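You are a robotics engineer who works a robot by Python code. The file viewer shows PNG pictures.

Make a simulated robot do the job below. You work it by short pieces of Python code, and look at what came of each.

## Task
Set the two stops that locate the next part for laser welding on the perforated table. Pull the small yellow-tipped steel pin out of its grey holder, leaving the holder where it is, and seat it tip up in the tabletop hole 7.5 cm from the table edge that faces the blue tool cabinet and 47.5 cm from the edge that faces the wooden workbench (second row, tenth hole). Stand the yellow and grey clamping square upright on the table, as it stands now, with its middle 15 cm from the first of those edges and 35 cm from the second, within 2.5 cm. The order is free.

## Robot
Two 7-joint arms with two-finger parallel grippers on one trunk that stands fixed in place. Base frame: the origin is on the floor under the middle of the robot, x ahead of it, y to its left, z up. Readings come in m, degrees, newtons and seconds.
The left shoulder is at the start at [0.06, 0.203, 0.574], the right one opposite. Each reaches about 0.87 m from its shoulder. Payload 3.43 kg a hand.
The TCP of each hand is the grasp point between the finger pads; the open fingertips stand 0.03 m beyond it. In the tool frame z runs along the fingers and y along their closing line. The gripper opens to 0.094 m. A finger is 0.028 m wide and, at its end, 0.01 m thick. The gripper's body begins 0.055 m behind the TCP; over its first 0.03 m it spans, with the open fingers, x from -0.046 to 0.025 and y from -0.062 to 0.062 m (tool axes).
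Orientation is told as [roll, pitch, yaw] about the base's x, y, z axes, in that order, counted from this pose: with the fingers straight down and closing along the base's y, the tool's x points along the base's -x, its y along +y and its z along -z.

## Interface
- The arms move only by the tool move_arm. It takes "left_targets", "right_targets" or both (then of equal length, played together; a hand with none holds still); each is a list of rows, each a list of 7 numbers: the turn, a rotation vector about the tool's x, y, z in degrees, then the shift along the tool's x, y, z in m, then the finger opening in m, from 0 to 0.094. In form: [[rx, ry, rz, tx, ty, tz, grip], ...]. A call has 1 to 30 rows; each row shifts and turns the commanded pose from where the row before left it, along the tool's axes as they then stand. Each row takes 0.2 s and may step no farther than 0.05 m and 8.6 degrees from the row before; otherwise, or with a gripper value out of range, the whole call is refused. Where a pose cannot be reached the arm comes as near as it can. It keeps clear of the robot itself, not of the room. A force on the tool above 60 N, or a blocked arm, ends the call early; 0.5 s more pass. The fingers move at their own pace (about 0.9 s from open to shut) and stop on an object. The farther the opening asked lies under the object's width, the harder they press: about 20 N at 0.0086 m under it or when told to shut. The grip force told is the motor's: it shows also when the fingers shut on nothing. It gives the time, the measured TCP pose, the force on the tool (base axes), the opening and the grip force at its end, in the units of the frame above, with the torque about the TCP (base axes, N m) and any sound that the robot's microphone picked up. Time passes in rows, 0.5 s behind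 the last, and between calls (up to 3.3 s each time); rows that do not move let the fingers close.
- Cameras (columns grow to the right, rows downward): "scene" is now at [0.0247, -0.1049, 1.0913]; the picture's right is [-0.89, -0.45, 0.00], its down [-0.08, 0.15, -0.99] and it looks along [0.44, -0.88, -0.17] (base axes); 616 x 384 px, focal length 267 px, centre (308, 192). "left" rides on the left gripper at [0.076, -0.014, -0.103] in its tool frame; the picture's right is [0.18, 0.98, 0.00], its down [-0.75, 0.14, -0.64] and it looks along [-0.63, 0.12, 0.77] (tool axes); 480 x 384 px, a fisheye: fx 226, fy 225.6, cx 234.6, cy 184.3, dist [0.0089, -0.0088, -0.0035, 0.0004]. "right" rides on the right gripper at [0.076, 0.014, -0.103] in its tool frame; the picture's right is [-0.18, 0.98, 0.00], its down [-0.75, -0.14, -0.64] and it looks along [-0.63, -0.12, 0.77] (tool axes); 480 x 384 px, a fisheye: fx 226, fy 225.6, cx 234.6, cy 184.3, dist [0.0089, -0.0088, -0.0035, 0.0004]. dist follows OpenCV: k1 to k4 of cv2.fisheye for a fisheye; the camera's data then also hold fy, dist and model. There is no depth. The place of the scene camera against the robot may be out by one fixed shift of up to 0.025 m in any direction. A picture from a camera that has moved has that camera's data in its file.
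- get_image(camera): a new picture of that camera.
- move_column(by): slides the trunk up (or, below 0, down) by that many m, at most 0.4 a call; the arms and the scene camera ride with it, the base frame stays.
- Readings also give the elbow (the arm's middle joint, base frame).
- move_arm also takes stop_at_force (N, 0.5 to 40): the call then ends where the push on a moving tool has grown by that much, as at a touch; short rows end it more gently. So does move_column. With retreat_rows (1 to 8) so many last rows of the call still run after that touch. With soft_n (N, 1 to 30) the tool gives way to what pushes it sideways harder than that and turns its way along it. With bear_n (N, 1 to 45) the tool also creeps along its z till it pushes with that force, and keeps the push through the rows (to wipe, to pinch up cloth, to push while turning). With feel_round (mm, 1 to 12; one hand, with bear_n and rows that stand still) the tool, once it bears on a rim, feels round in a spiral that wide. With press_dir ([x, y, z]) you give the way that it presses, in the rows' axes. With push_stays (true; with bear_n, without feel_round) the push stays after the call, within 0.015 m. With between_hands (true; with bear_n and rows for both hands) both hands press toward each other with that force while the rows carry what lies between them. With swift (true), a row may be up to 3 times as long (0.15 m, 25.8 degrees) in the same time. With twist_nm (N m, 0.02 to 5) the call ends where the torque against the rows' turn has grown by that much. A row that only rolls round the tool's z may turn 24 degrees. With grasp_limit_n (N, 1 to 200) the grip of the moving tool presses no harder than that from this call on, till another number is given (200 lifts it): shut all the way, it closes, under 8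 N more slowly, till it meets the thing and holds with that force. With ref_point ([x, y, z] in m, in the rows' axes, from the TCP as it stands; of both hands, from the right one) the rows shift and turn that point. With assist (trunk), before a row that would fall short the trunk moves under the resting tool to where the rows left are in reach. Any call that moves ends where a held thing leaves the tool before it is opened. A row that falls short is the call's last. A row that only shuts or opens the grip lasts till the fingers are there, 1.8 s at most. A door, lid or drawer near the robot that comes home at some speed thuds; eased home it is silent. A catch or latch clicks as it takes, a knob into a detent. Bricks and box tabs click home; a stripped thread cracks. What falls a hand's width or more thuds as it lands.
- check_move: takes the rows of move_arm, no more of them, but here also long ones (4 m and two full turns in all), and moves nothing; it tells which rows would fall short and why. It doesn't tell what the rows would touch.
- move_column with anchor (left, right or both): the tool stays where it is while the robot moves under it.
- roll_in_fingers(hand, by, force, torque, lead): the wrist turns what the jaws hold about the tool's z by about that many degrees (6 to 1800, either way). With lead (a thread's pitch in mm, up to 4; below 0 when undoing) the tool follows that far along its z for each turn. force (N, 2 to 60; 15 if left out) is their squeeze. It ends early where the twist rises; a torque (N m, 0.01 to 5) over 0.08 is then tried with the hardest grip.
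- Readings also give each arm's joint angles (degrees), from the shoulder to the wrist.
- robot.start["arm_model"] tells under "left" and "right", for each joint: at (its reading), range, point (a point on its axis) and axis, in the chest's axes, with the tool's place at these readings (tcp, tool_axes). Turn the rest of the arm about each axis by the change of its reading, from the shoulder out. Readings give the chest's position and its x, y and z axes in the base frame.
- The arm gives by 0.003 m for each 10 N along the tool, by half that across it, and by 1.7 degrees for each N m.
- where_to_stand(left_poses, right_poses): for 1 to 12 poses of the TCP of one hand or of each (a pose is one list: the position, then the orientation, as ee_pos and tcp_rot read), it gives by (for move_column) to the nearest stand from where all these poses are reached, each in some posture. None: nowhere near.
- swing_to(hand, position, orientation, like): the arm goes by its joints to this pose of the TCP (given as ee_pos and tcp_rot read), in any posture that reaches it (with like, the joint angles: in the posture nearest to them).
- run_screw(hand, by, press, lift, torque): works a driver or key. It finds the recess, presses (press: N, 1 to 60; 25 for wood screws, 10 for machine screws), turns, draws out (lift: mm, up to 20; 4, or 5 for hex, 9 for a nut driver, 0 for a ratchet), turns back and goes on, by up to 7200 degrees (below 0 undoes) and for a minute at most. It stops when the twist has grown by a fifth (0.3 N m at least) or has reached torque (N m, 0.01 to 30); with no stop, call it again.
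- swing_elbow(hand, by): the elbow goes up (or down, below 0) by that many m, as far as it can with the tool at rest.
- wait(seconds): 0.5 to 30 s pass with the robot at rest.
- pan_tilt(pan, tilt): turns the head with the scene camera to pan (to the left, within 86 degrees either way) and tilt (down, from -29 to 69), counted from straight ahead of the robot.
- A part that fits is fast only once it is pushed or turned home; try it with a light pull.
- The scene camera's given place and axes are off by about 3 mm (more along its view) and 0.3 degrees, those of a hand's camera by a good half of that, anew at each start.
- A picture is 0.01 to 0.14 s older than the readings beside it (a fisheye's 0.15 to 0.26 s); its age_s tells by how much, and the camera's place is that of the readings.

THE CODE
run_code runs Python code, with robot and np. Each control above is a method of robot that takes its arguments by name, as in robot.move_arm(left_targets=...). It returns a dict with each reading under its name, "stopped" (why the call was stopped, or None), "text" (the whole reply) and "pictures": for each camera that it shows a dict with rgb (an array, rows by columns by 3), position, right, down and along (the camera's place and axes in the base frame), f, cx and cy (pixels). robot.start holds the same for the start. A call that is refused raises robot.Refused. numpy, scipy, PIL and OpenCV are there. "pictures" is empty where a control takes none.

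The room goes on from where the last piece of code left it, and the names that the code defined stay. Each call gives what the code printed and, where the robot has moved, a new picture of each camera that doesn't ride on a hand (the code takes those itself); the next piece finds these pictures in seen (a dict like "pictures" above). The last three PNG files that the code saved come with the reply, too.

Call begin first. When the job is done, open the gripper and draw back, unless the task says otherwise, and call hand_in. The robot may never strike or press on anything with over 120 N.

Request:
begin()

```text
The code runs in /workdir/runs/start0.
time: 0.0
left_ee_pos: [0.425, 0.2042, 0.8557]
left_tcp_rot: [-0.1, 0.0, 0.0]
left_wrist_force: [-0.1, -0.2, -0.4]
left_moment: [0.01, 0.0, 0.0]
left_finger_gap: 0.0939
left_grip_force: 0.0
left_joint angles: [-24.1, 12.4, 0.9, 59.7, -20.3, 115.2, 17.5]
left_elbow: [0.1583, 0.2733, 0.8942]
right_ee_pos: [0.4137, -0.1136, 0.8557]
right_tcp_rot: [0.0, -0.1, 0.0]
right_wrist_force: [-0.7, -0.5, -0.5]
right_moment: [-0.02, 0.0, 0.01]
right_finger_gap: 0.0941
right_grip_force: 0.1
right_joint angles: [-30.8, 16.8, 7.3, 59.5, -19.8, 115.2, 31.3]
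right_elbow: [0.1746, -0.2471, 0.8989]
trunk travel left (down, up): [-0.129, 0.121]
chest position: [0.001, -0.0005, 0.5738]
chest axes: [[1.0, 0.0, -0.002], [0.0, 1.0, -0.0002], [0.002, 0.0002, 1.0]]
head pan, tilt: [-63.4, 9.7]
at 0 s; pictures: scene
```

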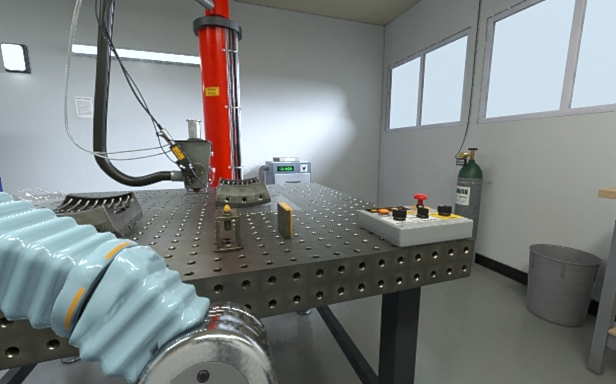

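```python
import numpy as np, cv2
from PIL import Image
print(robot.start.keys())
print(robot.start['arm_model'])
def save(p,name,s=2):
    im=Image.fromarray(p['rgb']); im=im.resize((im.width*s,im.height*s),Image.LANCZOS); im.save(name)
r=robot.get_image(camera='scene'); print(r['text']); 
p=r['pictures']['scene']; print({k:v for k,v in p.items() if k!='rgb'})
S0=p
save(p,'s0.png',3)
for c in ['left','right']:
    r=robot.get_image(camera=c); p=r['pictures'][c]; print({k:v for k,v in p.items() if k!='rgb'}); save(p,c+'.png')
```

```text
dict_keys(['stopped', 'text', 'time', 'left_ee_pos', 'left_tcp_rot', 'left_wrist_force', 'left_moment', 'left_finger_gap', 'left_grip_force', 'left_joint angles', 'left_elbow', 'right_ee_pos', 'right_tcp_rot', 'right_wrist_force', 'right_moment', 'right_finger_gap', 'right_grip_force', 'right_joint angles', 'right_elbow', 'trunk travel left (down, up)', 'chest position', 'chest axes', 'head pan, tilt', 'pictures', 'arm_model'])
{'left': {'at': [-24.13, 12.39, 0.94, 59.71, -20.33, 115.18, 17.5], 'range': [[-129.0, 129.0], [-84.0, 118.0], [-147.0, 147.0], [2.0, 147.0], [-164.0, 164.0], [-115.0, 115.0], [-172.0, 172.0]], 'point': [[0.0592, 0.1472, -0.1508], [0.0589, 0.2027, 0.0012], [0.0788, 0.2287, 0.0988], [0.1577, 0.2724, 0.3245], [0.2349, 0.2613, 0.3988], [0.4205, 0.2026, 0.4911], [0.4207, 0.2026, 0.4211]], 'axis': [[-0.0019, 0.3427, 0.9395], [0.4095, 0.8573, -0.3119], [-0.1939, -0.2523, -0.948], [0.4241, 0.8499, -0.3129], [-0.8617, 0.2723, -0.4282], [0.3008, 0.9537, 0.0011], [-0.0032, -0.0001, 1.0]], 'slides': [False, False, False, False, False, False, False], 'tcp': [0.4212, 0.2026, 0.2861], 'tool_axes': [[-1.0, 0.0001, -0.0032], [0.0001, 1.0, 0.0001], [0.0032, 0.0001, -1.0]]}, 'right': {'at': [-30.78, 16.78, 7.33, 59.5, -19.76, 115.18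, 31.33], 'range': [[-129.0, 129.0], [-84.0, 118.0], [-147.0, 147.0], [2.0, 147.0], [-164.0, 164.0], [-115.0, 115.0], [-172.0, 172.0]], 'point': [[0.0592, -0.1474, -0.1509], [0.0589, -0.2029, 0.0011], [0.0842, -0.2225, 0.099], [0.1707, -0.244, 0.325], [0.2428, -0.2145, 0.3995], [0.4091, -0.1131, 0.4917], [0.4093, -0.1131, 0.4217]], 'axis': [[0.0019, 0.3431, -0.9393], [-0.5123, 0.807, 0.2937], [0.2462, -0.1897, 0.9505], [-0.6132, 0.729, 0.3043], [0.7717, 0.4704, 0.428], [-0.52, 0.8542, -0.0013], [0.0031, 0.0004, -1.0]], 'slides': [False, False, False, False, False, False, False], 'tcp': [0.4097, -0.1131, 0.2867], 'tool_axes': [[-1.0, 0.0001, -0.0031], [0.0001, 1.0, 0.0003], [0.0031, 0.0004, -1.0]]}}
taken
{'position': array([ 0.0247, -0.1049,  1.0913]), 'right': array([-0.8945, -0.447 ,  0.0019]), 'down': array([-0.0773,  0.1505, -0.9856]), 'along': array([ 0.4403, -0.8818, -0.1691]), 'f': 266.6, 'cx': 308.0, 'cy': 192.0, 'age_s': 0.03}
{'position': array([0.3486, 0.1893, 0.959 ]), 'right': array([-0.1848,  0.9828,  0.001 ]), 'down': array([0.7542, 0.1412, 0.6413]), 'along': array([ 0.6301,  0.1192, -0.7673]), 'f': 226.0, 'cx': 234.6, 'cy': 184.3, 'fy': 225.6, 'dist': array([ 0.0089, -0.0088, -0.0035,  0.0004]), 'model': 'fisheye', 'age_s': 0.167}
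{'position': array([ 0.3373, -0.0987,  0.9598]), 'right': array([ 1.851e-01,  9.827e-01, -8.000e-04]), 'down': array([ 0.7553, -0.1418,  0.6399]), 'along': array([ 0.6287, -0.119 , -0.7685]), 'f': 226.0, 'cx': 234.6, 'cy': 184.3, 'fy': 225.6, 'dist': array([ 0.0089, -0.0088, -0.0035,  0.0004]), 'model': 'fisheye', 'age_s': 0.207}
at 0 s; pictures: s0.png, left.png, right.png
```

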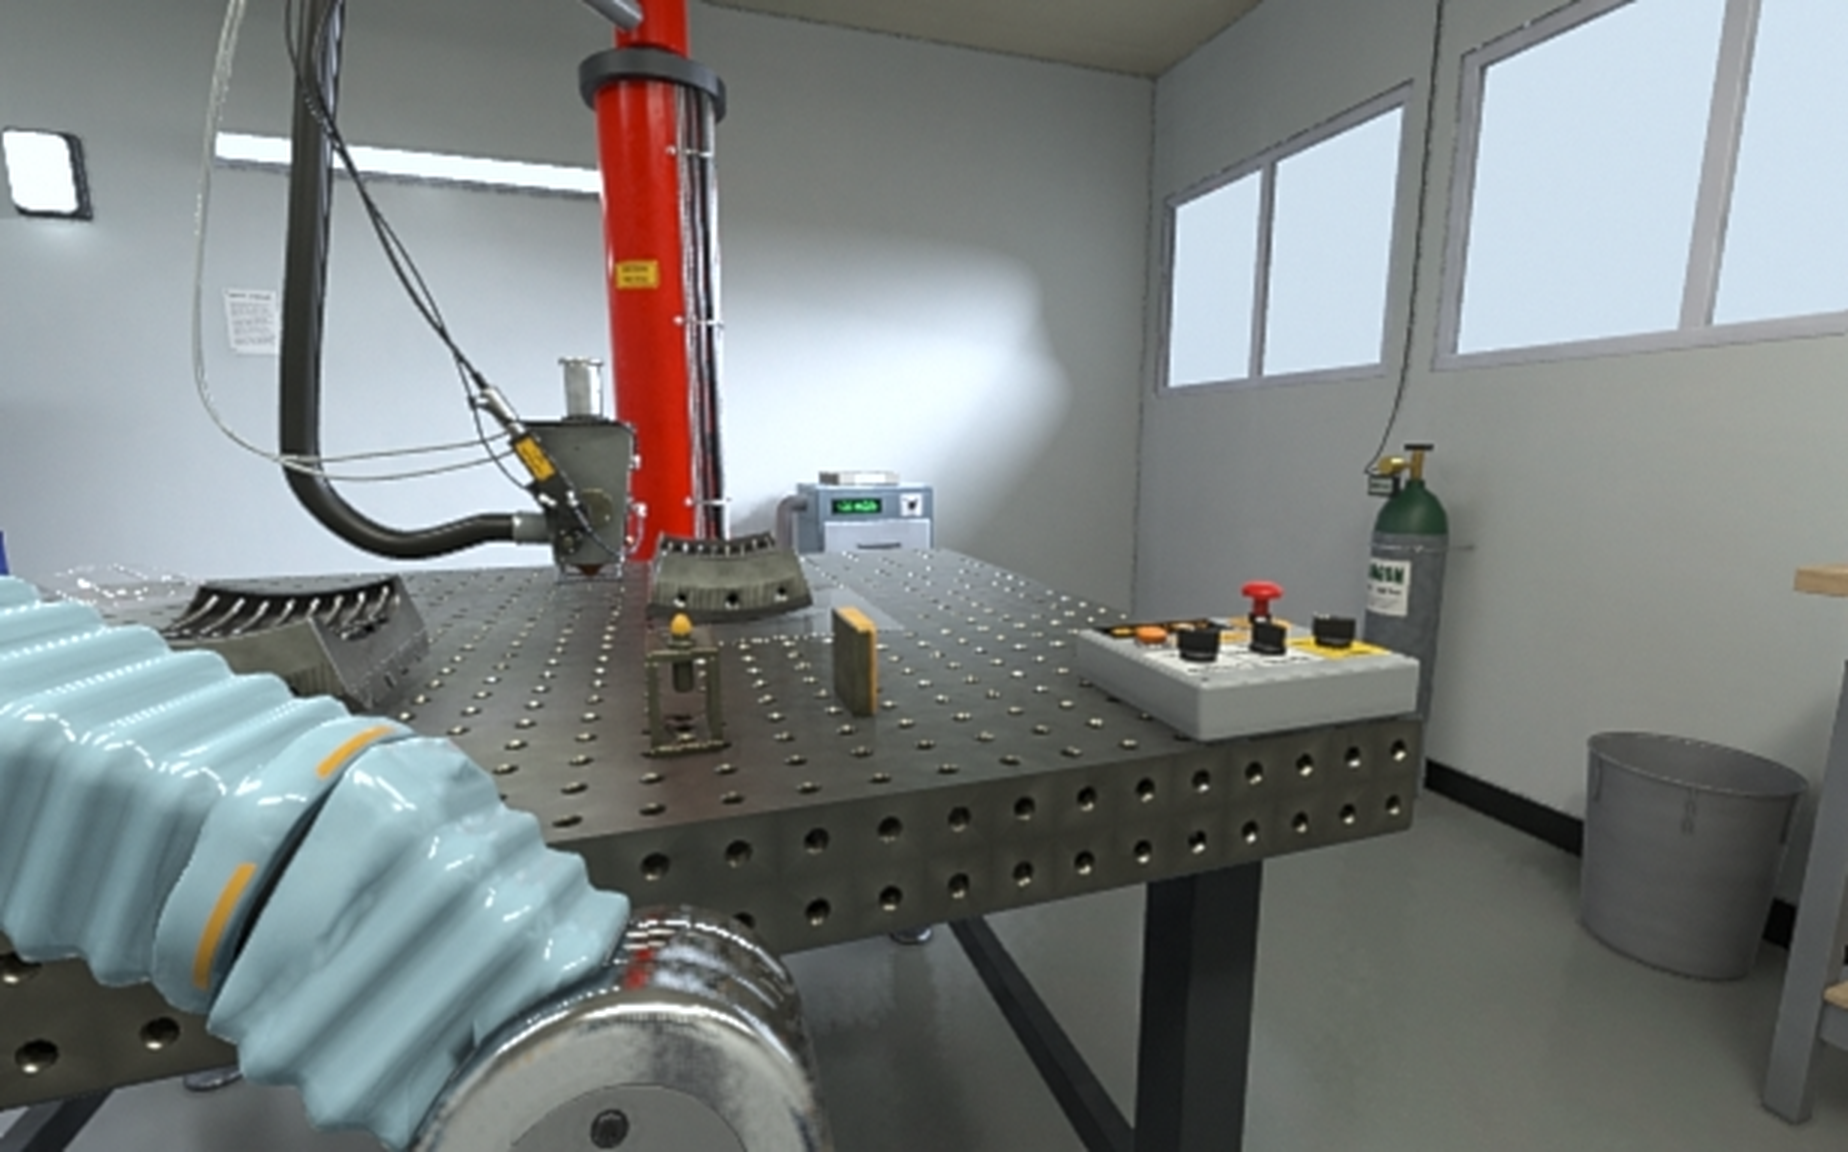

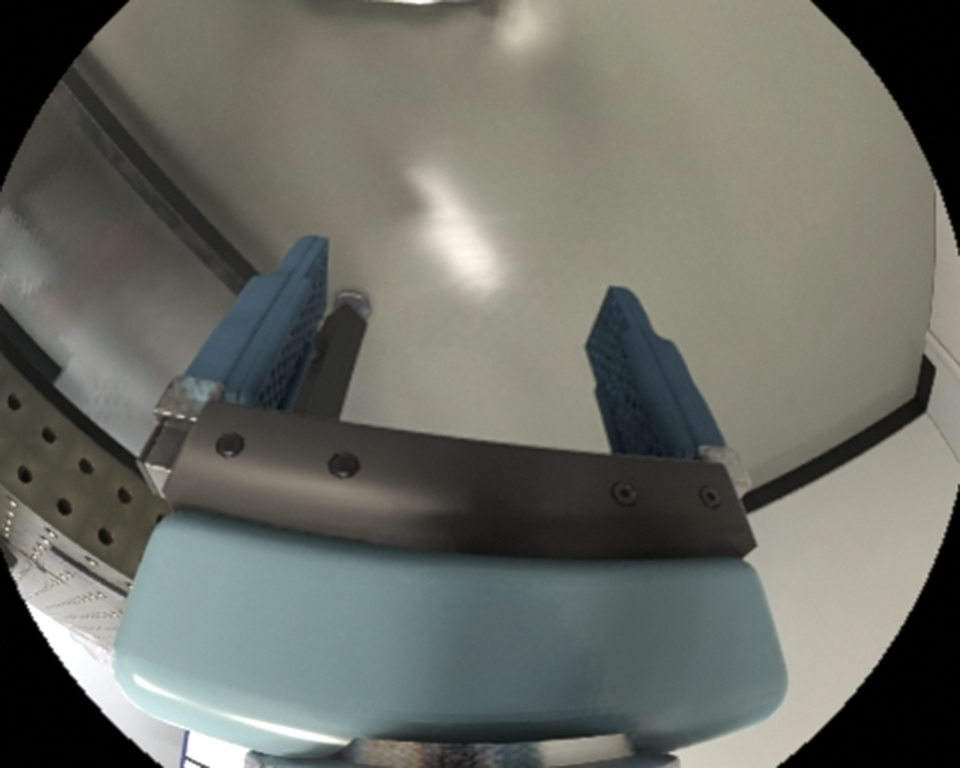

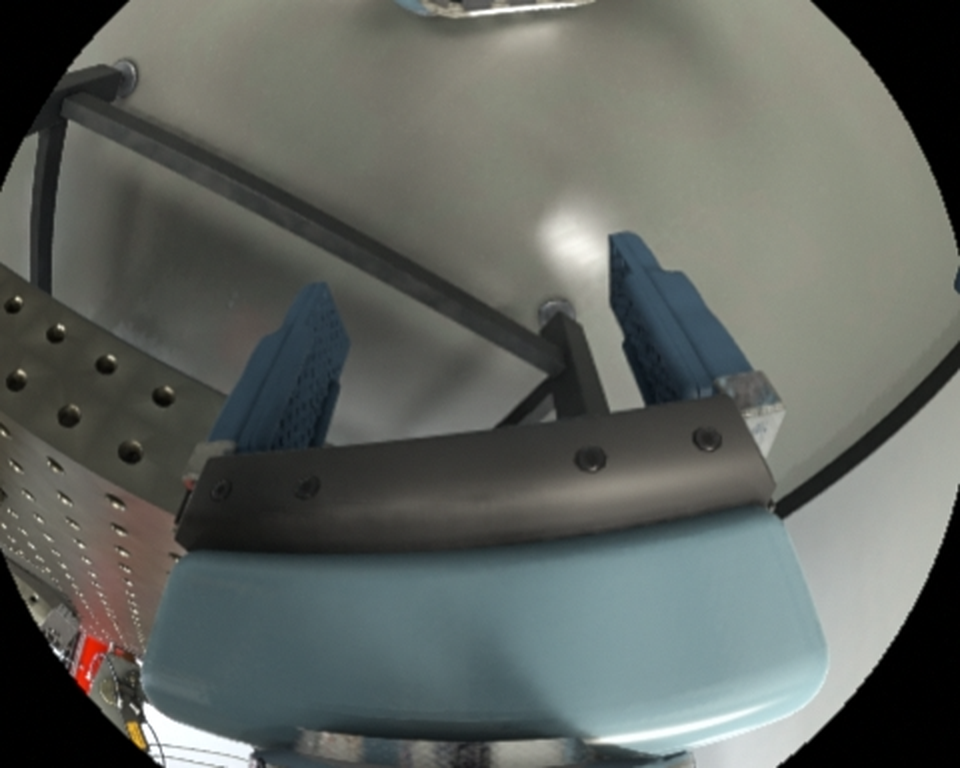

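```python
P={}
ims=[]
for pan,tilt in [(-86,15),(-20,15),(30,10),(86,10)]:
    r=robot.pan_tilt(pan=pan,tilt=tilt)
    p=robot.get_image(camera='scene')['pictures']['scene']; P[(pan,tilt)]=p
    print(pan,tilt,{k:v for k,v in p.items() if k!='rgb'})
    ims.append(p['rgb'])
m=np.vstack([np.hstack(ims[:2]),np.hstack(ims[2:])])
Image.fromarray(m).resize((1848,1152),Image.LANCZOS).save('pan.png')
save(P[(-86,15)],'s1.png',3)
```

```text
-86 15 {'position': array([-0.0194, -0.117 ,  1.0806]), 'right': array([-0.9974, -0.0725,  0.002 ]), 'down': array([-0.0206,  0.2571, -0.9662]), 'along': array([ 0.0695, -0.9637, -0.2579]), 'f': 266.6, 'cx': 308.0, 'cy': 192.0, 'age_s': 0.023}
-20 15 {'position': array([ 0.0826, -0.0399,  1.0804]), 'right': array([-3.418e-01, -9.398e-01,  9.000e-04]), 'down': array([-0.2444,  0.088 , -0.9657]), 'along': array([ 0.9075, -0.3302, -0.2598]), 'f': 266.6, 'cx': 308.0, 'cy': 192.0, 'age_s': 0.026}
30 10 {'position': array([0.074 , 0.0591, 1.0904]), 'right': array([ 5.003e-01, -8.658e-01, -8.000e-04]), 'down': array([-0.1533, -0.0877, -0.9843]), 'along': array([ 0.8522,  0.4926, -0.1766]), 'f': 266.6, 'cx': 308.0, 'cy': 192.0, 'age_s': 0.039}
86 10 {'position': array([-0.0196,  0.1176,  1.0906]), 'right': array([ 0.9976, -0.0697, -0.002 ]), 'down': array([-0.0141, -0.1746, -0.9845]), 'along': array([ 0.0683,  0.9822, -0.1752]), 'f': 266.6, 'cx': 308.0, 'cy': 192.0, 'age_s': 0.055}
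at 6 s; pictures: scene, pan.png, s1.png
```

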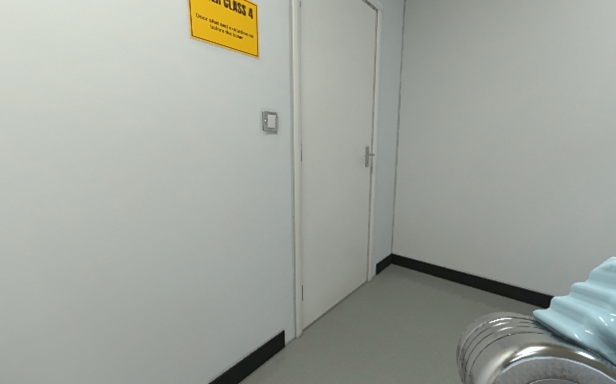

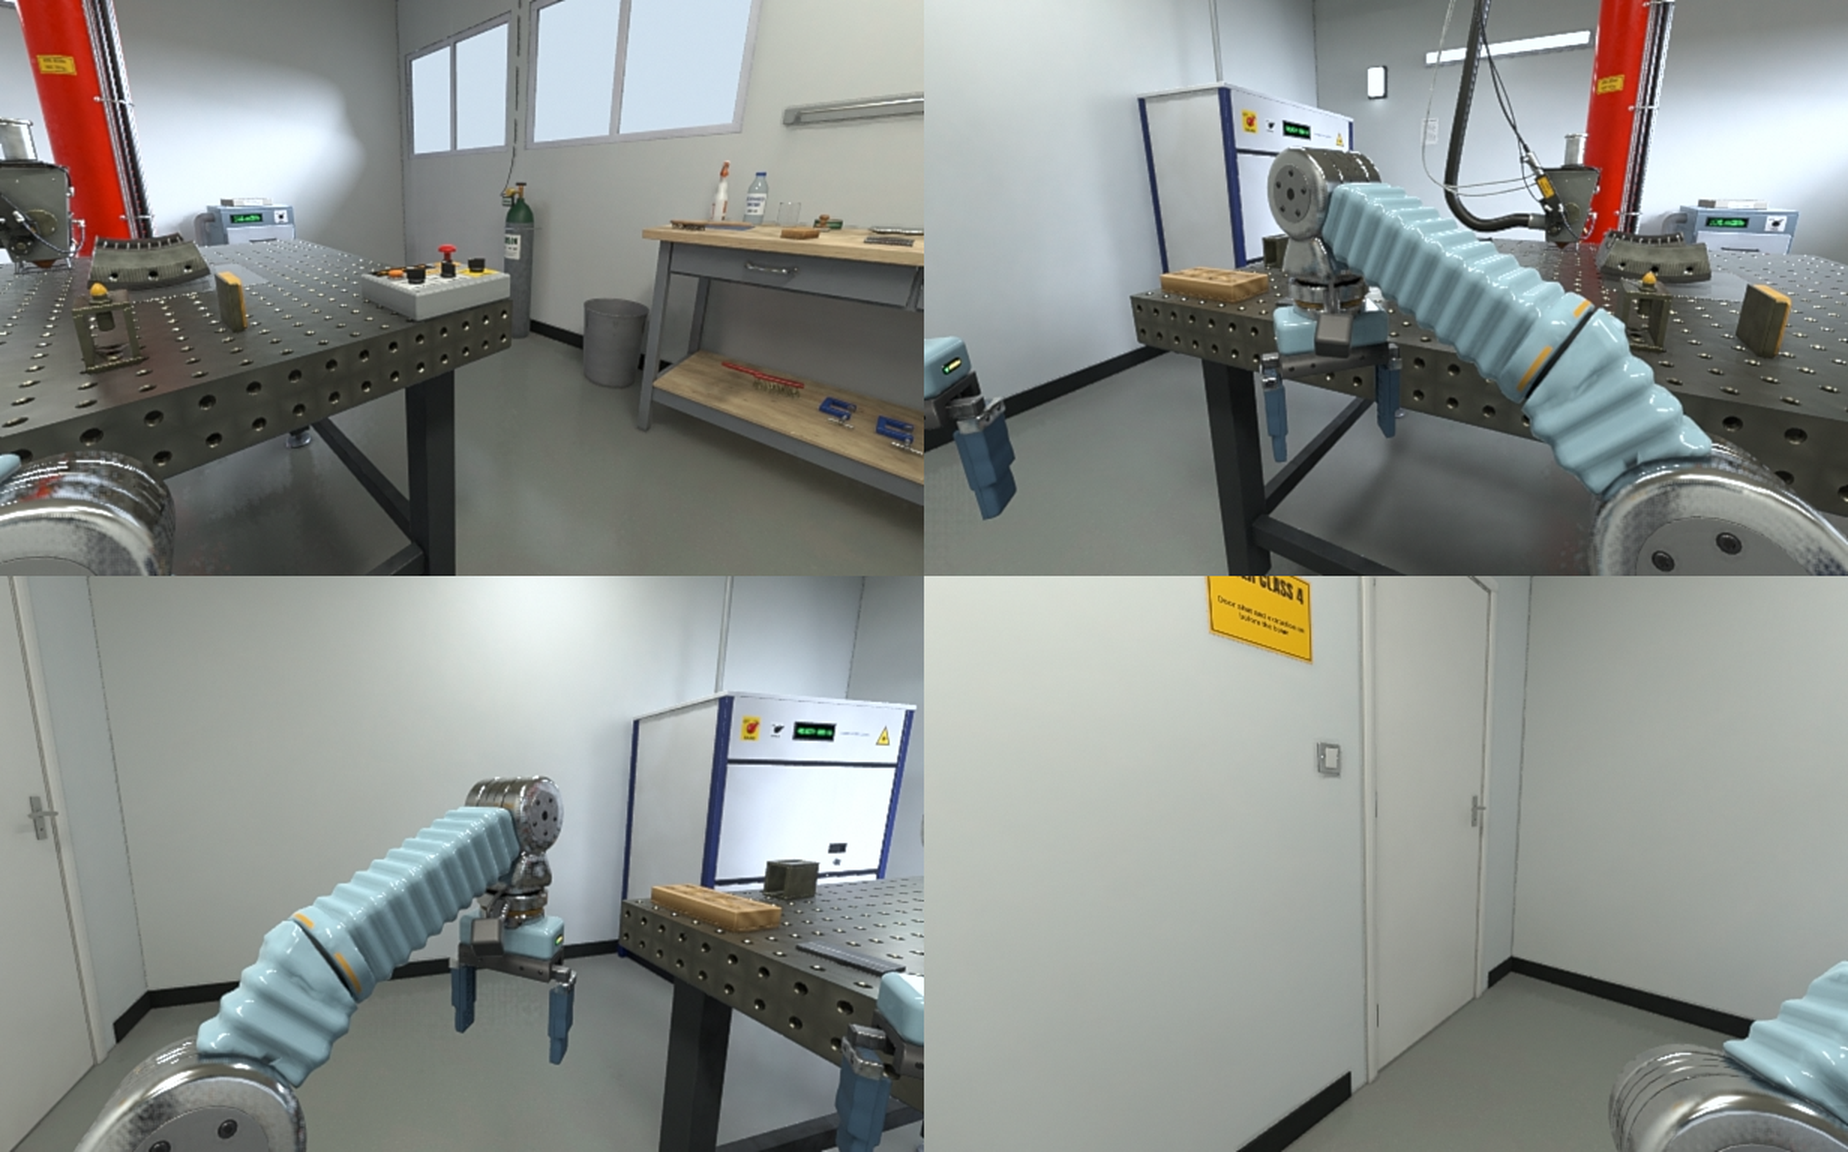

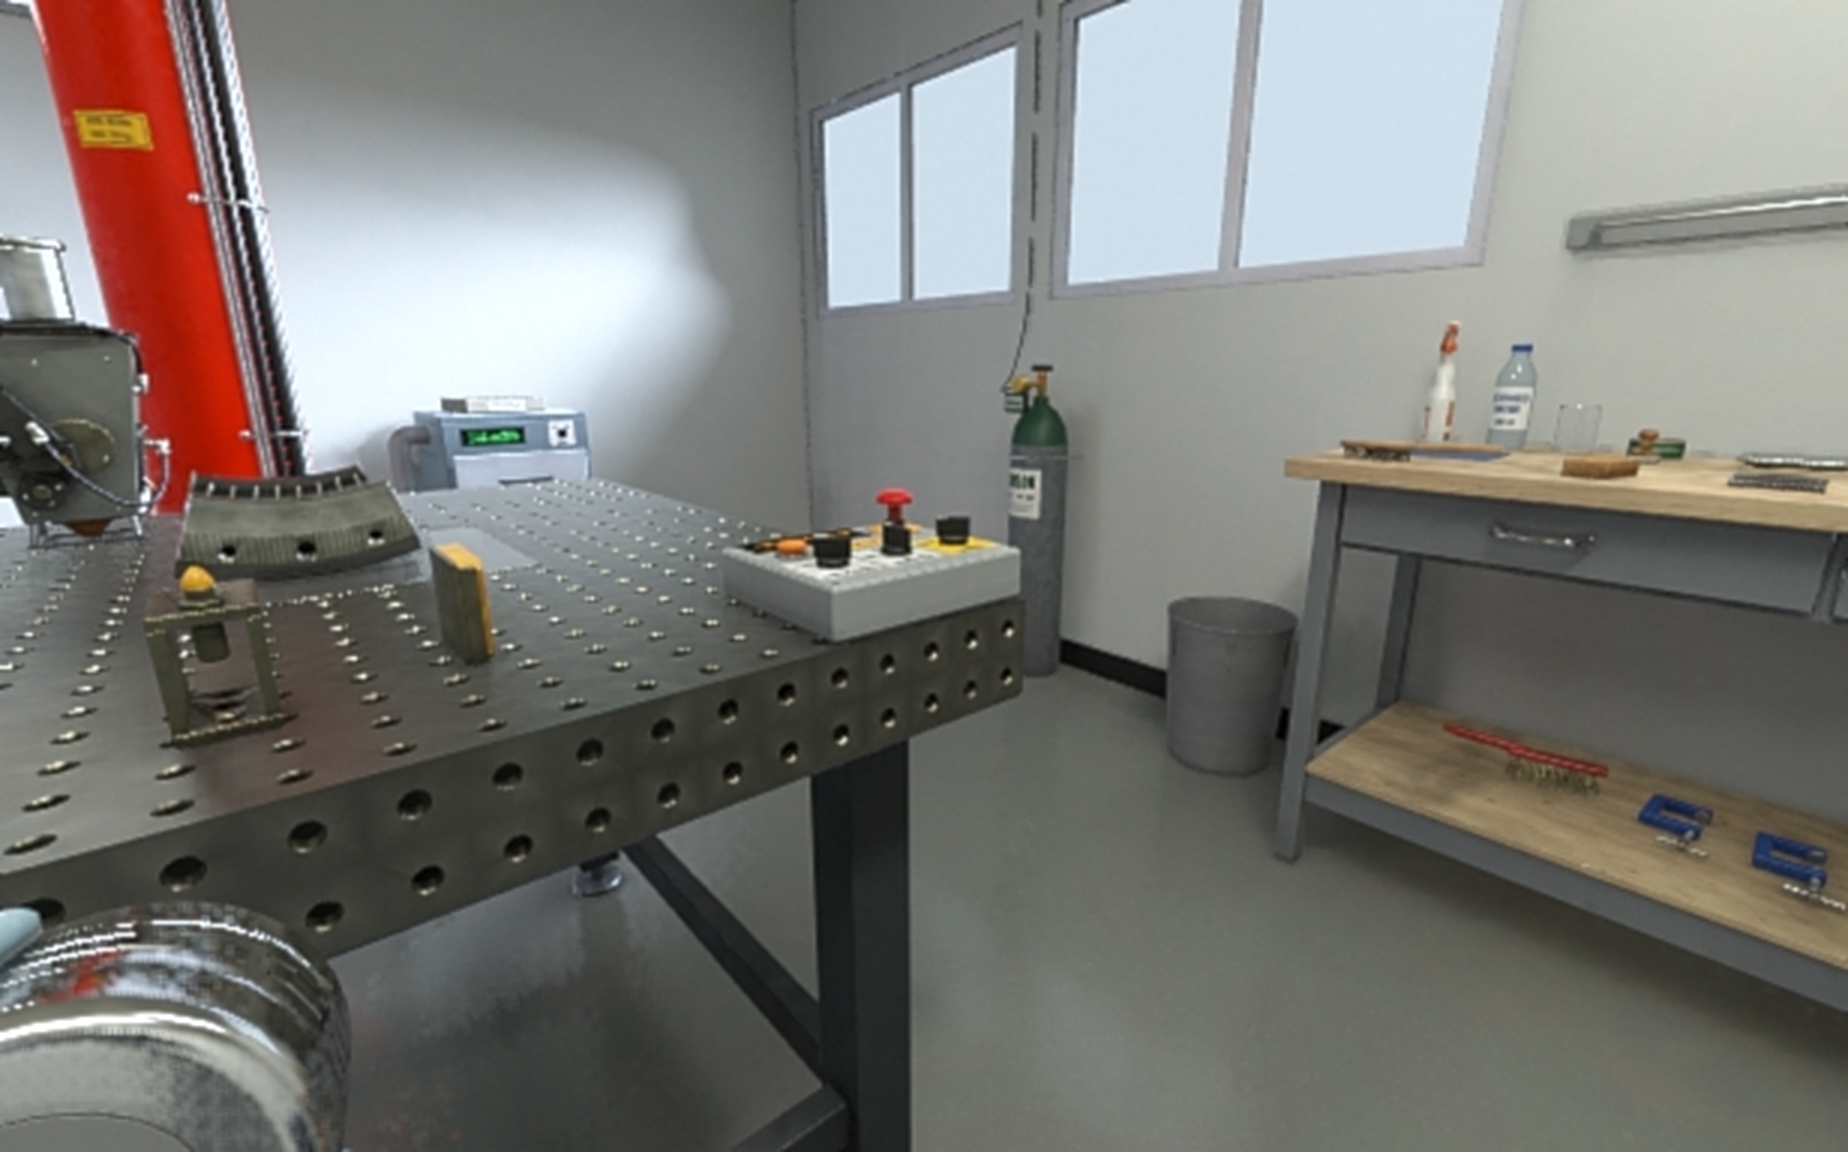

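```python
r=robot.move_column(by=0.12); print(r['text'])
robot.pan_tilt(pan=-68,tilt=28)
S2=robot.get_image(camera='scene')['pictures']['scene']; print({k:v for k,v in S2.items() if k!='rgb'})
save(S2,'s2.png',3)
```

```text
time: 8.2
left_ee_pos: [0.4251, 0.2028, 0.976]
left_tcp_rot: [-0.1, 0.1, 0.0]
left_wrist_force: [-0.4, 0.2, -0.4]
left_moment: [0.02, 0.02, -0.01]
left_finger_gap: 0.0939
left_grip_force: 0.0
left_joint angles: [-23.8, 12.2, 1.3, 60.1, -20.3, 115.0, 17.6]
left_elbow: [0.159, 0.2737, 1.0162]
right_ee_pos: [0.4138, -0.1135, 0.9757]
right_tcp_rot: [0.0, 0.0, 0.0]
right_wrist_force: [0.5, 0.2, -0.2]
right_moment: [0.04, 0.02, -0.02]
right_finger_gap: 0.0941
right_grip_force: 0.1
right_joint angles: [-30.8, 16.8, 7.1, 59.6, -19.7, 115.1, 31.3]
right_elbow: [0.1704, -0.2441, 1.0169]
trunk travel left (down, up): [-0.249, 0.001]
chest position: [0.0017, 0.0008, 0.6925]
chest axes: [[1.0, 0.0, -0.0021], [0.0, 1.0, -0.0003], [0.0021, 0.0003, 1.0]]
head pan, tilt: [86.0, 10.1]
{'position': array([ 0.0146, -0.1048,  1.1743]), 'right': array([-0.9276, -0.3735,  0.0019]), 'down': array([-0.1776,  0.4365, -0.882 ]), 'along': array([ 0.3286, -0.8185, -0.4712]), 'f': 266.6, 'cx': 308.0, 'cy': 192.0, 'age_s': 0.038}
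at 11 s; pictures: scene, s2.png
```

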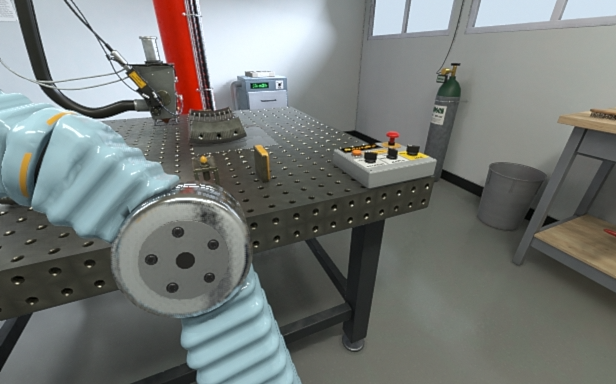

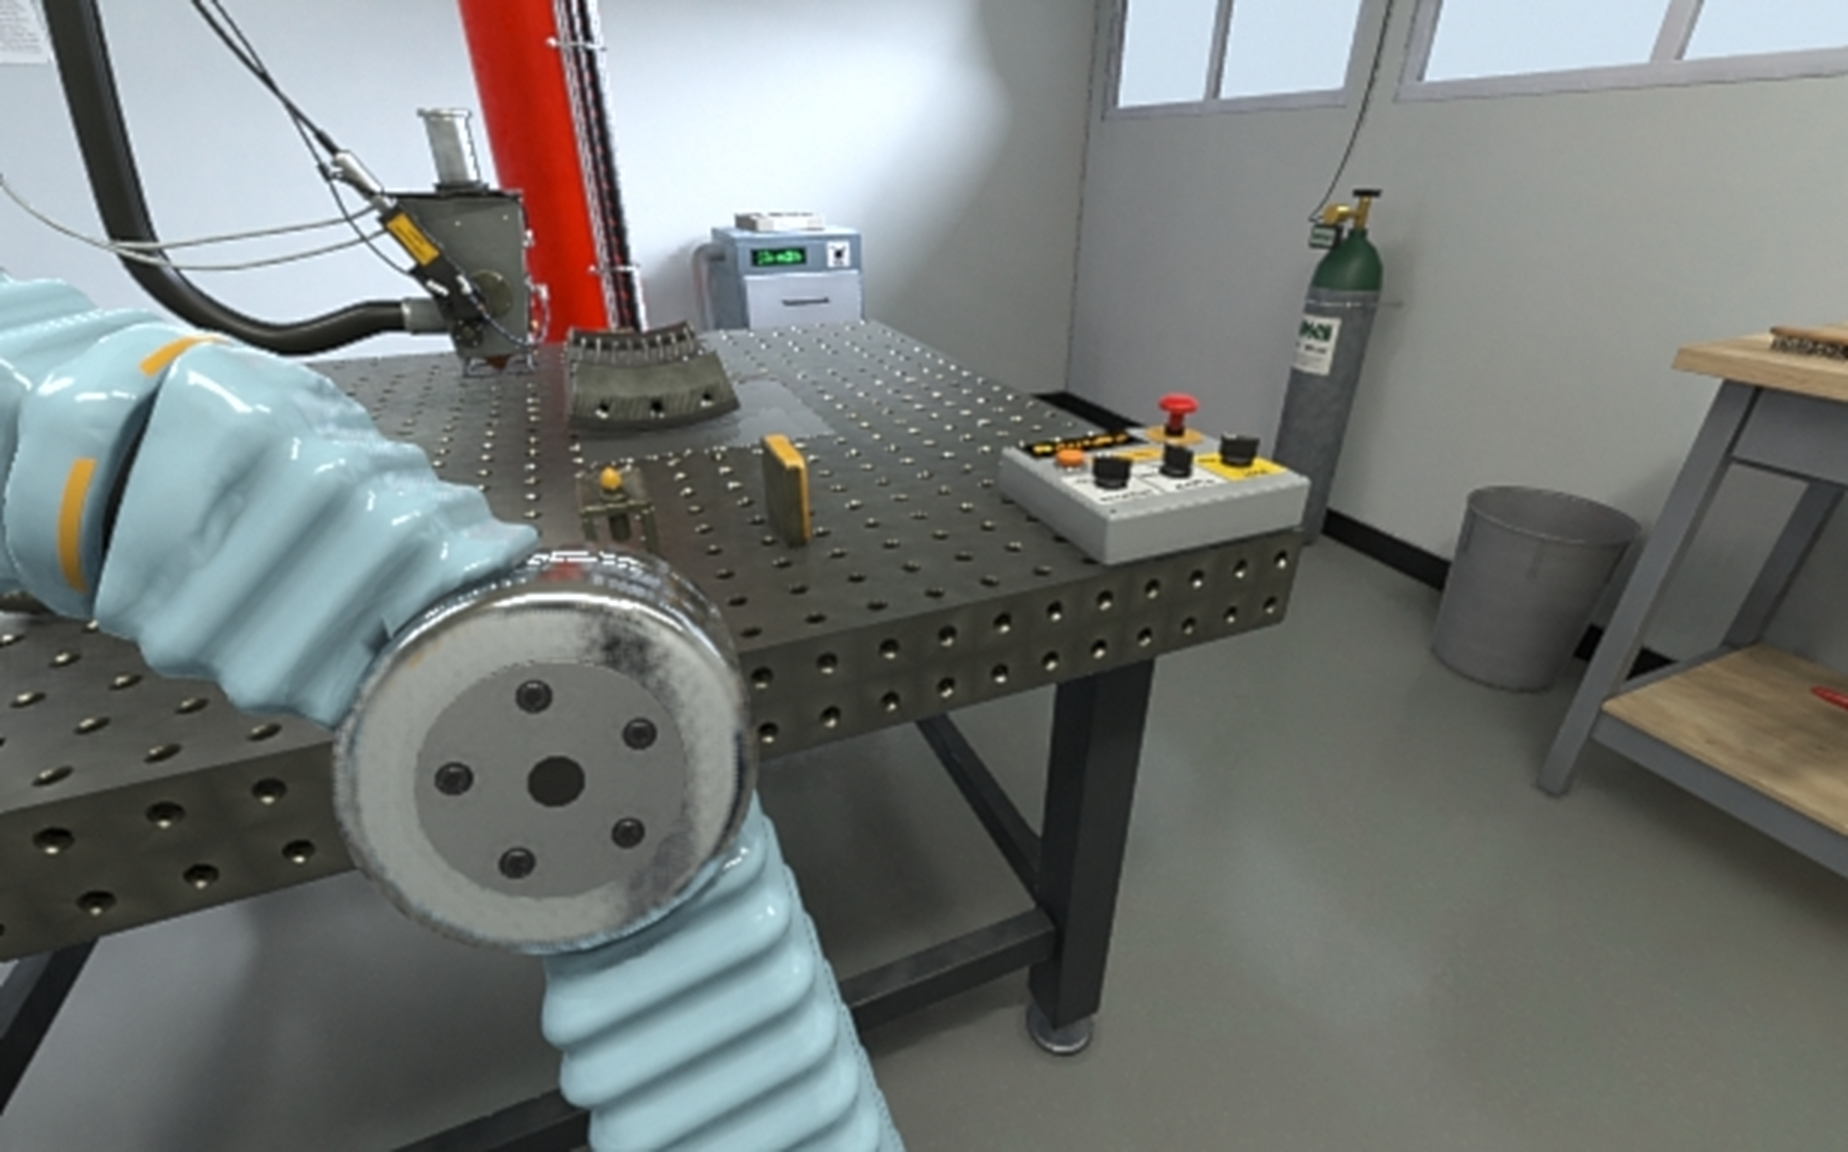

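```python
from scipy.optimize import least_squares
from scipy.spatial.transform import Rotation as Rot
def camR(p): 
    M=np.array([p['right'],p['down'],p['along']],float); u,s,vt=np.linalg.svd(M); return u@vt
def proj(p,X):
    X=np.atleast_2d(X); c=(X-p['position'])@camR(p).T
    if p.get('model')=='fisheye':
        r=np.hypot(c[:,0],c[:,1]); th=np.arctan2(r,c[:,2]); k=p['dist']
        thd=th*(1+k[0]*th**2+k[1]*th**4+k[2]*th**6+k[3]*th**8)
        s=thd/np.maximum(r,1e-9)
        return np.c_[p['cx']+p['f']*c[:,0]*s,p['cy']+p['fy']*c[:,1]*s]
    return np.c_[p['cx']+p['f']*c[:,0]/c[:,2],p['cy']+p['f']*c[:,1]/c[:,2]]
def ray(p,uv):
    u,v=uv
    if p.get('model')=='fisheye':
        x=(u-p['cx'])/p['f']; y=(v-p['cy'])/p['fy']; thd=np.hypot(x,y); k=p['dist']; th=thd
        for _ in range(20): th=thd/(1+k[0]*th**2+k[1]*th**4+k[2]*th**6+k[3]*th**8)
        d=np.array([x/thd*np.sin(th),y/thd*np.sin(th),np.cos(th)])
    else:
        d=np.array([(u-p['cx'])/p['f'],(v-p['cy'])/p['f'],1]); d/=np.linalg.norm(d)
    return camR(p).T@d
def onz(p,uv,z):
    d=ray(p,uv); return p['position']+d*(z-p['position'][2])/d[2]
def tri(obs):
    A=np.zeros((3,3));b=np.zeros(3)
    for p,uv in obs:
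        d=ray(p,uv); M=np.eye(3)-np.outer(d,d); A+=M;b+=M@p['position']
    X=np.linalg.solve(A,b); return X,[np.round(proj(p,X)[0]-uv,1) for p,uv in obs]
S1=P[(-86,15)]
def T2B(q,t):
    t=np.atleast_2d(t); a=q[3]; e=np.array([np.cos(a),np.sin(a),0]); n=np.array([np.sin(a),-np.cos(a),0])
    return q[:3]+t[:,:1]*e+t[:,1:2]*n+t[:,2:3]*np.array([0,0,1.])
def B2T(q,X):
    X=np.atleast_2d(X)-q[:3]; a=q[3]
    return np.c_[X[:,0]*np.cos(a)+X[:,1]*np.sin(a),X[:,0]*np.sin(a)-X[:,1]*np.cos(a),X[:,2]]
u1=[(1008,629),(971,639),(932,651),(887,663),(839,677),(787,693),(728,710),(662,729),(590,751),(508,775),(414,803),(307,836),(183,873)]
l1=[(1007,676),(970,689),(932,702),(888,717),(841,735),(789,752),(732,772),(668,795),(597,819),(518,847),(427,880),(323,915)]
u2=[(1281,560),(1240,569),(1197,578),(1152,589),(1105,600),(1054,611),(1003,623),(947,635),(889,648),(827,662),(762,677)]
l2=[(1270,604),(1231,614),(1188,625),(1145,637),(1099,648),(1050,660),(999,673),(946,687),(890,701),(830,716),(767,732)]
t1=[(769,652),(709,667),(646,684),(572,703),(489,724),(398,748),(292,775),(172,807),(30,843)]
def res(q):
    o=[]
    for p,L,z in [(S1,u1,-q[4]),(S1,l1,-q[4]-.05),(S2,u2,-q[4]),(S2,l2,-q[4]-.05)]:
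        X=T2B(q,[[.025+.05*k,0,z] for k in range(len(L))]); o.append(proj(p,X)-np.array(L)/3)
    X=T2B(q,[[.025+.05*(k+5),0.025,0] for k in range(len(t1))]); o.append(proj(S1,X)-np.array(t1)/3)
    return np.vstack(o).ravel()
f=least_squares(res,[-0.06,-0.82,0.87,0.78,0.025]); Q=f.x; print(Q,np.degrees(Q[3]),np.std(f.fun),np.abs(f.fun).max())
X,e=tri([(S1,(197/3,567/3)),(S2,(610/3,468/3)),(S0,(681/3,615/3))]); print('pin tip',X,e,B2T(Q,X))
for uv in [(170,745),(287,722)]: X=onz(S1,np.array(uv)/3,Q[2]); print('holder',X,B2T(Q,X))
for uv in [(470,665),(494,657),(441,636)]: X=onz(S1,np.array(uv)/3,Q[2]); print('sq',X,B2T(Q,X))
for uv in [(835,641),(724,598)]: X=onz(S1,np.array(uv)/3,Q[2]); print('panel',X,B2T(Q,X))
print(T2B(Q,[[.475,.075,0],[.35,.15,0]]))
```

```text
[-0.06623837 -0.87942948  0.858183    0.78185135  0.02695883] 44.796782568564524 0.27854849299520124 0.7552749483776324
pin tip [ 0.44778901 -0.54687587  0.96124202] [array([-0.6,  0.3]), array([ 0.1, -0.1]), array([ 0.2, -0.1])] [[0.59907453 0.12619733 0.10305903]]
holder [ 0.46261245 -0.52019823  0.858183  ] [[0.62839031 0.11771112 0.        ]]
holder [ 0.41951037 -0.55535337  0.858183  ] [[0.57303451 0.11228808 0.        ]]
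sq [ 0.36492492 -0.65942526  0.858183  ] [[0.46097165 0.14767796 0.        ]]
sq [ 0.35687148 -0.67716572  0.858183  ] [[0.44275702 0.15459237 0.        ]]
sq [ 0.43020468 -0.72110518  0.858183  ] [[0.46383551 0.23744242 0.        ]]
panel [ 0.09874764 -0.73455486  0.858183  ] [[0.21915361 0.01344369 0.        ]]
panel [ 0.22906735 -0.84945936  0.858183  ] [[0.23066876 0.18680364 0.        ]]
[[ 0.3236711  -0.59796793  0.858183  ]
 [ 0.28781439 -0.739263    0.858183  ]]
at 11 s; pictures: none, as the robot has not moved
```

```python
R0=np.diag([-1.,1,-1])
def rpy2R(rpy): return Rot.from_euler('xyz',rpy,degrees=True).as_matrix()@R0
def R2rpy(R): return Rot.from_matrix(R@R0).as_euler('xyz',degrees=True)
ST={}
def upd(r):
    ST.update({k:v for k,v in r.items() if k not in('pictures',)}); return r
def pose(h='right'): return np.array(ST[h+'_ee_pos'],float),rpy2R(ST[h+'_tcp_rot'])
def brief(r,h='right'):
    print('t',r.get('time'),'stopped',r['stopped'],'pos',r[h+'_ee_pos'],'T',np.round(B2T(Q,np.array(r[h+'_ee_pos']))[0],4),'rot',r[h+'_tcp_rot'],'F',r[h+'_wrist_force'],'M',r[h+'_moment'],'gap',r[h+'_finger_gap'],'gf',r[h+'_grip_force'],'q',r[h+'_joint angles'],'elb',r[h+'_elbow'])
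AM=robot.start['arm_model']
def fk(q,h='right',chest=None):
    m=AM[h]; R=np.eye(3); t=np.zeros(3); pts=[]
    for i in range(7):
        a=np.array(m['axis'][i]); a=a/np.linalg.norm(a); p=np.array(m['point'][i])
        pts.append(R@p+t)
        Ri=Rot.from_rotvec(a*np.radians(q[i]-m['at'][i])).as_matrix()
        t=R@(p-Ri@p)+t; R=R@Ri
    C=np.array(ST['chest axes']).T; c=np.array(ST['chest position']) if chest is None else chest
    pos=C@(R@np.array(m['tcp'])+t)+c; Rt=C@R@np.array(m['tool_axes']).T
    return pos,Rt,np.array(pts)@C.T+c
def ik(pos,R,q0,h='right',w=1e-4):
    rg=np.array(AM[h]['range']); q0=np.clip(np.array(q0,float),rg[:,0]+2.1,rg[:,1]-2.1)
    def rs(q):
        p,Rt,_=fk(q,h); return np.r_[p-pos,0.3*Rot.from_matrix(Rt@R.T).as_rotvec(),w*np.radians(q-q0)*10]
    f=least_squares(rs,q0,bounds=(rg[:,0]+2,rg[:,1]-2)); return f.x,np.linalg.norm(f.fun[:6])
def rows_to(p1,R1,grip,h='right',step=0.03,ang=6,frm=None,n=None):
    p0,Ra=pose(h) if frm is None else frm
    rv=Rot.from_matrix(Ra.T@R1).as_rotvec()
    if n is None: n=max(1,int(np.ceil(max(np.linalg.norm(p1-p0)/step,np.degrees(np.linalg.norm(rv))/ang))))
    rows=[];Rc=Ra
    for i in range(n):
        d=Rc.T@((p1-p0)/n); rows.append([*np.degrees(rv/n),*d,grip]); Rc=Rc@Rot.from_rotvec(rv/n).as_matrix()
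    return [[float(x) for x in r] for r in rows]
def goto(p1,R1,grip,h='right',step=0.03,ang=6,**kw):
    rows=rows_to(np.array(p1,float),R1,grip,h,step,ang)
    for i in range(0,len(rows),30):
        r=upd(robot.move_arm(**{h+'_targets':rows[i:i+30]},**kw))
        if r['stopped']: break
    brief(r,h); return r
def img(c): return robot.get_image(camera=c)['pictures'][c]
upd(robot.wait(seconds=0.5))
print(fk(ST['right_joint angles'])[0],pose()[0]); print(fk(ST['right_joint angles'])[2])
def toolR(yaw,tilt):
    # fingers lean outward (toward heading yaw) by tilt
    return Rot.from_euler('z',yaw,degrees=True).as_matrix()@Rot.from_euler('y',-tilt,degrees=True).as_matrix()@R0
for name,t in [('pin',[.6,.125,.095]),('pin up',[.6,.125,.16]),('hole',[.475,.075,.03]),('holeup',[.475,.075,.1]),('sq',[.453,.19,.06]),('sqT',[.35,.15,.06]),('sqTup',[.35,.15,.1])]:
    for tilt in [0,15,30,45,60,90]:
        q,e=ik(T2B(Q,t)[0],toolR(-45.2,tilt),ST['right_joint angles']); print(name,tilt,round(e,4),q.round(0),fk(q)[2][3].round(2))
```

```text
[ 0.41206012 -0.11249228  0.97828414] [ 0.4136 -0.1135  0.9761]
[[ 0.0605982  -0.14673018  0.54161108]
 [ 0.06060216 -0.20219977  0.69362279]
 [ 0.08609569 -0.22170989  0.79149074]
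 [ 0.17308325 -0.24305103  1.01731911]
 [ 0.24540767 -0.21357486  1.09161103]
 [ 0.41209834 -0.11233907  1.18328537]
 [ 0.41208037 -0.11239137  1.11328496]]
pin 0 0.0347 [  8.  25. -38.  29.  -0. 113.   4.] [ 0.22 -0.35  0.96]
pin 15 0.0 [ 15.  18. -11.  35. -19. 103.  10.] [ 0.2  -0.35  0.97]
pin 30 0.0 [  0.   4. -20.  62. -28.  78.  18.] [ 0.12 -0.33  1.01]
pin 45 0.0 [ -7.  -6. -20.  81. -44.  60.  31.] [ 0.06 -0.33  1.01]
pin 60 0.0 [ -8. -13. -19.  96. -65.  45.  50.] [ 0.02 -0.34  1.01]
pin 90 0.0 [ -52.  -31.  -49.  117. -133.   57.   92.] [-0.01 -0.44  0.93]
pin up 0 0.0755 [  1.  22. -44.  29.  -0. 113.   4.] [ 0.21 -0.34  0.97]
pin up 15 0.0304 [  8.  25. -37.  15.  -1. 113.   3.] [ 0.23 -0.35  0.96]
pin up 30 0.0 [  7.  13. -13.  35. -26.  94.  11.] [ 0.17 -0.33  0.99]
pin up 45 0.0 [ -6.  -1. -18.  64. -39.  70.  24.] [ 0.09 -0.33  1.01]
pin up 60 0.0 [ -9. -10. -17.  82. -58.  53.  39.] [ 0.04 -0.33  1.01]
pin up 90 0.0 [ -36.  -23.  -36.  107. -121.   47.   87.] [-0.01 -0.39  0.97]
hole 0 0.0 [ 23.   9. -25.  54. -10. 102.  -5.] [ 0.14 -0.36  0.99]
hole 15 0.0 [  4.  -3. -35.  72. -18.  83.   2.] [ 0.07 -0.34  1.01]
hole 30 0.0 [ -8. -17. -35.  87. -35.  67.  15.] [-0.   -0.35  1.  ]
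hole 45 0.0 [ -9. -26. -31. 101. -51.  52.  27.] [-0.06 -0.35  0.98]
hole 60 0.0 [-10. -33. -31. 113. -74.  39.  45.] [-0.1  -0.35  0.96]
hole 90 0.0 [ -54.  -68.  -41.  132. -137.   64.   64.] [-0.1  -0.5   0.75]
holeup 0 0.0186 [ 11.  15. -48.  38.  -0. 113. -11.] [ 0.16 -0.36  0.98]
holeup 15 0.0 [ 12.   3. -29.  51. -14.  97.  -3.] [ 0.11 -0.35  1.  ]
holeup 30 0.0 [ -8. -12. -33.  71. -31.  78.   9.] [ 0.02 -0.34  1.01]
holeup 45 0.0 [-12. -23. -28.  87. -47.  63.  21.] [-0.04 -0.35  0.99]
holeup 60 0.0 [-11. -31. -25. 101. -63.  48.  35.] [-0.08 -0.35  0.97]
holeup 90 0.0 [ -49.  -58.  -35.  122. -127.   60.   63.] [-0.1  -0.48  0.81]
sq 0 0.0589 [ 39.  31. -21.  15.  -0. 113. -11.] [ 0.21 -0.43  0.91]
sq 15 0.0185 [ 44.  30.  -0.  13. -14. 105.  -9.] [ 0.21 -0.43  0.91]
sq 30 0.0 [ 32.  13. -20.  46.  -4.  76.  -9.] [ 0.15 -0.38  0.98]
sq 45 0.0 [ 14.   1. -34.  70.  -8.  49.  -6.] [ 0.09 -0.35  1.01]
sq 60 0.0 [ -4.  -9. -44.  86. -27.  27.   7.] [ 0.04 -0.35  1.01]
sq 90 0.0 [ 16.  -9. -32. 107. -15. -23.  -4.] [ 0.03 -0.33  1.01]
sqT 0 0.0528 [ 53.  27. -17.  17.  -0. 113. -22.] [ 0.17 -0.45  0.91]
sqT 15 0.0145 [ 60.  27.   2.  13.  -8. 107. -20.] [ 0.16 -0.45  0.91]
sqT 30 0.0 [ 43.  10. -27.  48.  10.  77. -25.] [ 0.12 -0.39  0.98]
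sqT 45 0.0 [-45. -28. -64.  70. -52.  63.   6.] [-0.02 -0.43  0.94]
sqT 60 0.0 [-28. -30. -56.  85. -52.  39.  10.] [-0.06 -0.4   0.95]
sqT 90 0.0 [ -7. -25. -58. 105. -36. -16.   1.] [-0.06 -0.36  0.98]
sqTup 0 0.0747 [ 51.  24. -19.  17.  -0. 113. -22.] [ 0.16 -0.44  0.93]
sqTup 15 0.0363 [ 57.  24.  -5.  13.  -3. 107. -20.] [ 0.15 -0.44  0.92]
sqTup 30 0.0 [ 57.  17.  -9.  26.   6.  91. -21.] [ 0.13 -0.42  0.95]
sqTup 45 0.0 [ 23.   1. -43.  59.  11.  60. -26.] [ 0.08 -0.35  1.  ]
sqTup 60 0.0 [-30. -29. -55.  78. -50.  46.   7.] [-0.05 -0.4   0.95]
sqTup 90 0.0 [ -6. -25. -53. 100. -38.  -9.   4.] [-0.06 -0.35  0.98]
at 12 s; pictures: scene
```

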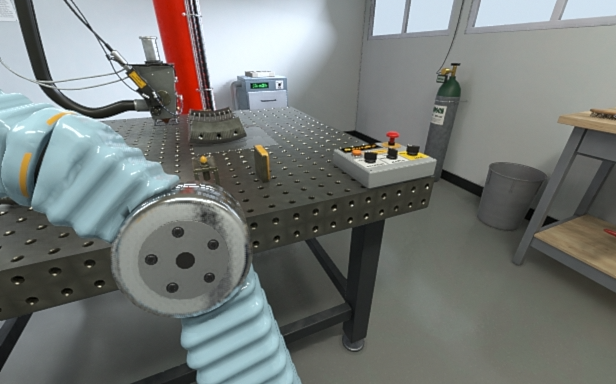

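```python
L0=pose('left')
for pos,yaw,tilt in [([0.1,0.65,1.05],130,80),([0.0,0.6,1.05],150,80),([0.2,0.6,1.05],120,80)]:
    q,e=ik(np.array(pos),toolR(yaw,tilt),ST['left_joint angles'],'left'); print(pos,round(e,4),q.round(0),fk(q,'left')[2][3].round(2))
    rows=rows_to(np.array(pos),toolR(yaw,tilt),0.094,'left',step=0.04,ang=8)
    print(len(rows),robot.check_move(left_targets=rows)['text'])
```

```text
[0.1, 0.65, 1.05] 0.0 [  10.  -20.  -18.   90. -105.   99.   83.] [-0.02  0.32  1.01]
18 every row is in reach
[0.0, 0.6, 1.05] 0.0 [  18.  -25.  -16.   94. -106.  111.   85.] [-0.05  0.29  1.01]
20 left hand would fall short: row 13, 14, 15, 16, 17, 18 (row 13: joint 3 at its end (1 is at the shoulder); short by 0.03 m and 7.0 degrees; another posture of the arm reaches the last pose; with assist the robot looks for a place from which the rows are in reach)
[0.2, 0.6, 1.05] 0.0 [   2.  -15.  -11.   92. -104.  105.   85.] [0.01 0.33 1.01]
17 every row is in reach
at 12 s; pictures: scene
```

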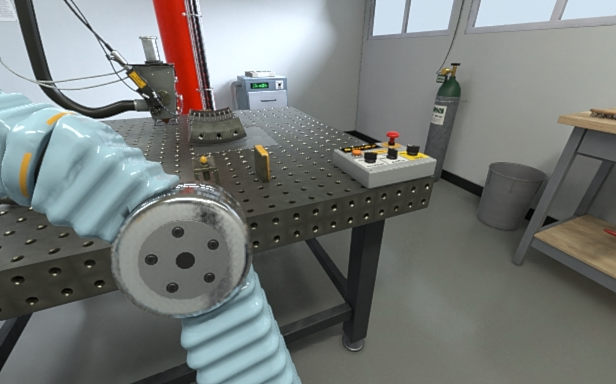

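```python
r=goto([0.1,0.65,1.05],toolR(130,75),0.094,'left',step=0.04,ang=8)
p=img('left'); print(p['along'],p['right']); Image.fromarray(p['rgb'][::-1,::-1]).resize((960,768),Image.LANCZOS).save('left.png')
```

```text
t 15.9 stopped None pos [0.1001, 0.6515, 1.0483] T [ 1.1967 -0.9692  0.1901] rot [-0.6, -74.9, 130.3] F [0.4, 0.3, 0.3] M [0.0, -0.01, 0.01] gap 0.0939 gf 0.1 q [36.6, -17.4, -1.8, 86.2, -91.0, 89.4, 81.8] elb [0.0038, 0.2831, 1.0262]
[-0.671   0.6183  0.4093] [-0.7236 -0.6665 -0.1795]
at 16 s; pictures: scene, left.png
```

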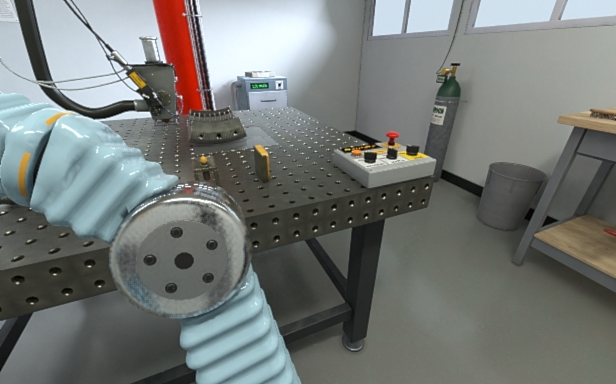

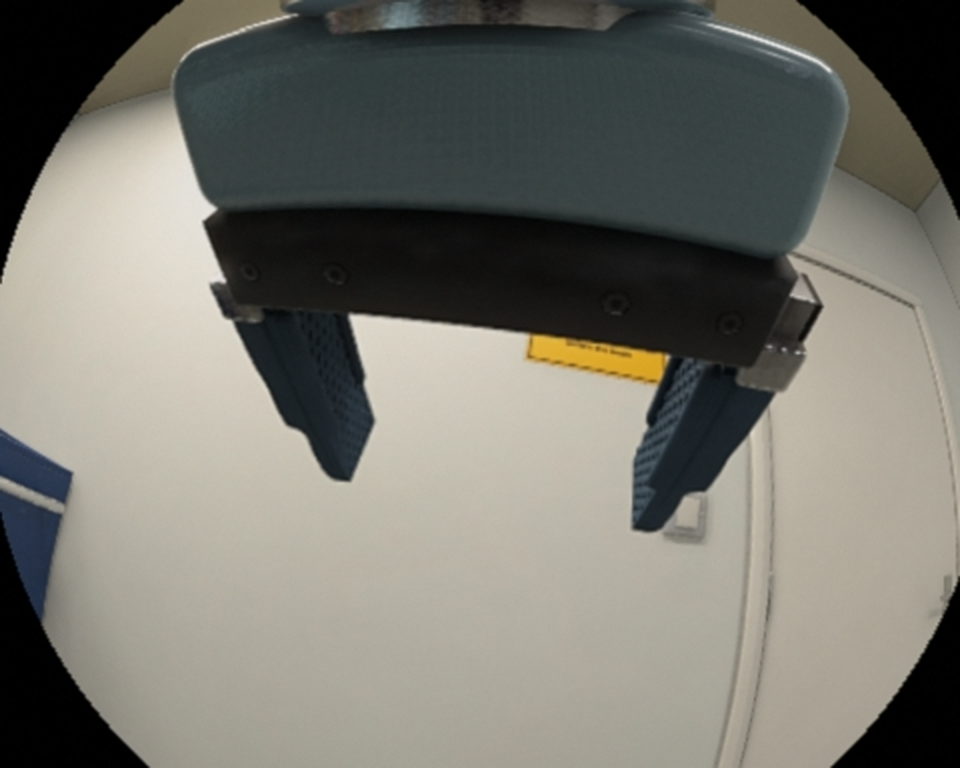

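```python
r=goto(L0[0],L0[1],0.094,'left',step=0.04,ang=8)
YAW=np.degrees(Q[3])-90
def TB(*t): return T2B(Q,list(t))[0]
tgt=TB(.54,0.0,.15); R=toolR(YAW,20)
print(ik(tgt,R,ST['right_joint angles']))
rows=rows_to(tgt,R,0.094); print(robot.check_move(right_targets=rows)['text'])
```

```text
t 20.5 stopped None pos [0.4271, 0.2039, 0.9775] T [ 1.1134 -0.4211  0.1193] rot [0.0, 0.4, 0.2] F [0.6, -0.5, 0.6] M [-0.02, 0.02, -0.01] gap 0.0939 gf 0.1 q [-27.7, 13.1, -4.3, 58.6, -19.2, 115.5, 16.6] elb [0.1595, 0.2678, 1.0166]
(array([-11.08026874,  -9.94920123, -18.66263524,  62.92776362,
       -34.82839117, 102.09597316,  19.71306507]), np.float64(2.886717629752135e-06))
every row is in reach
at 20 s; pictures: scene
```

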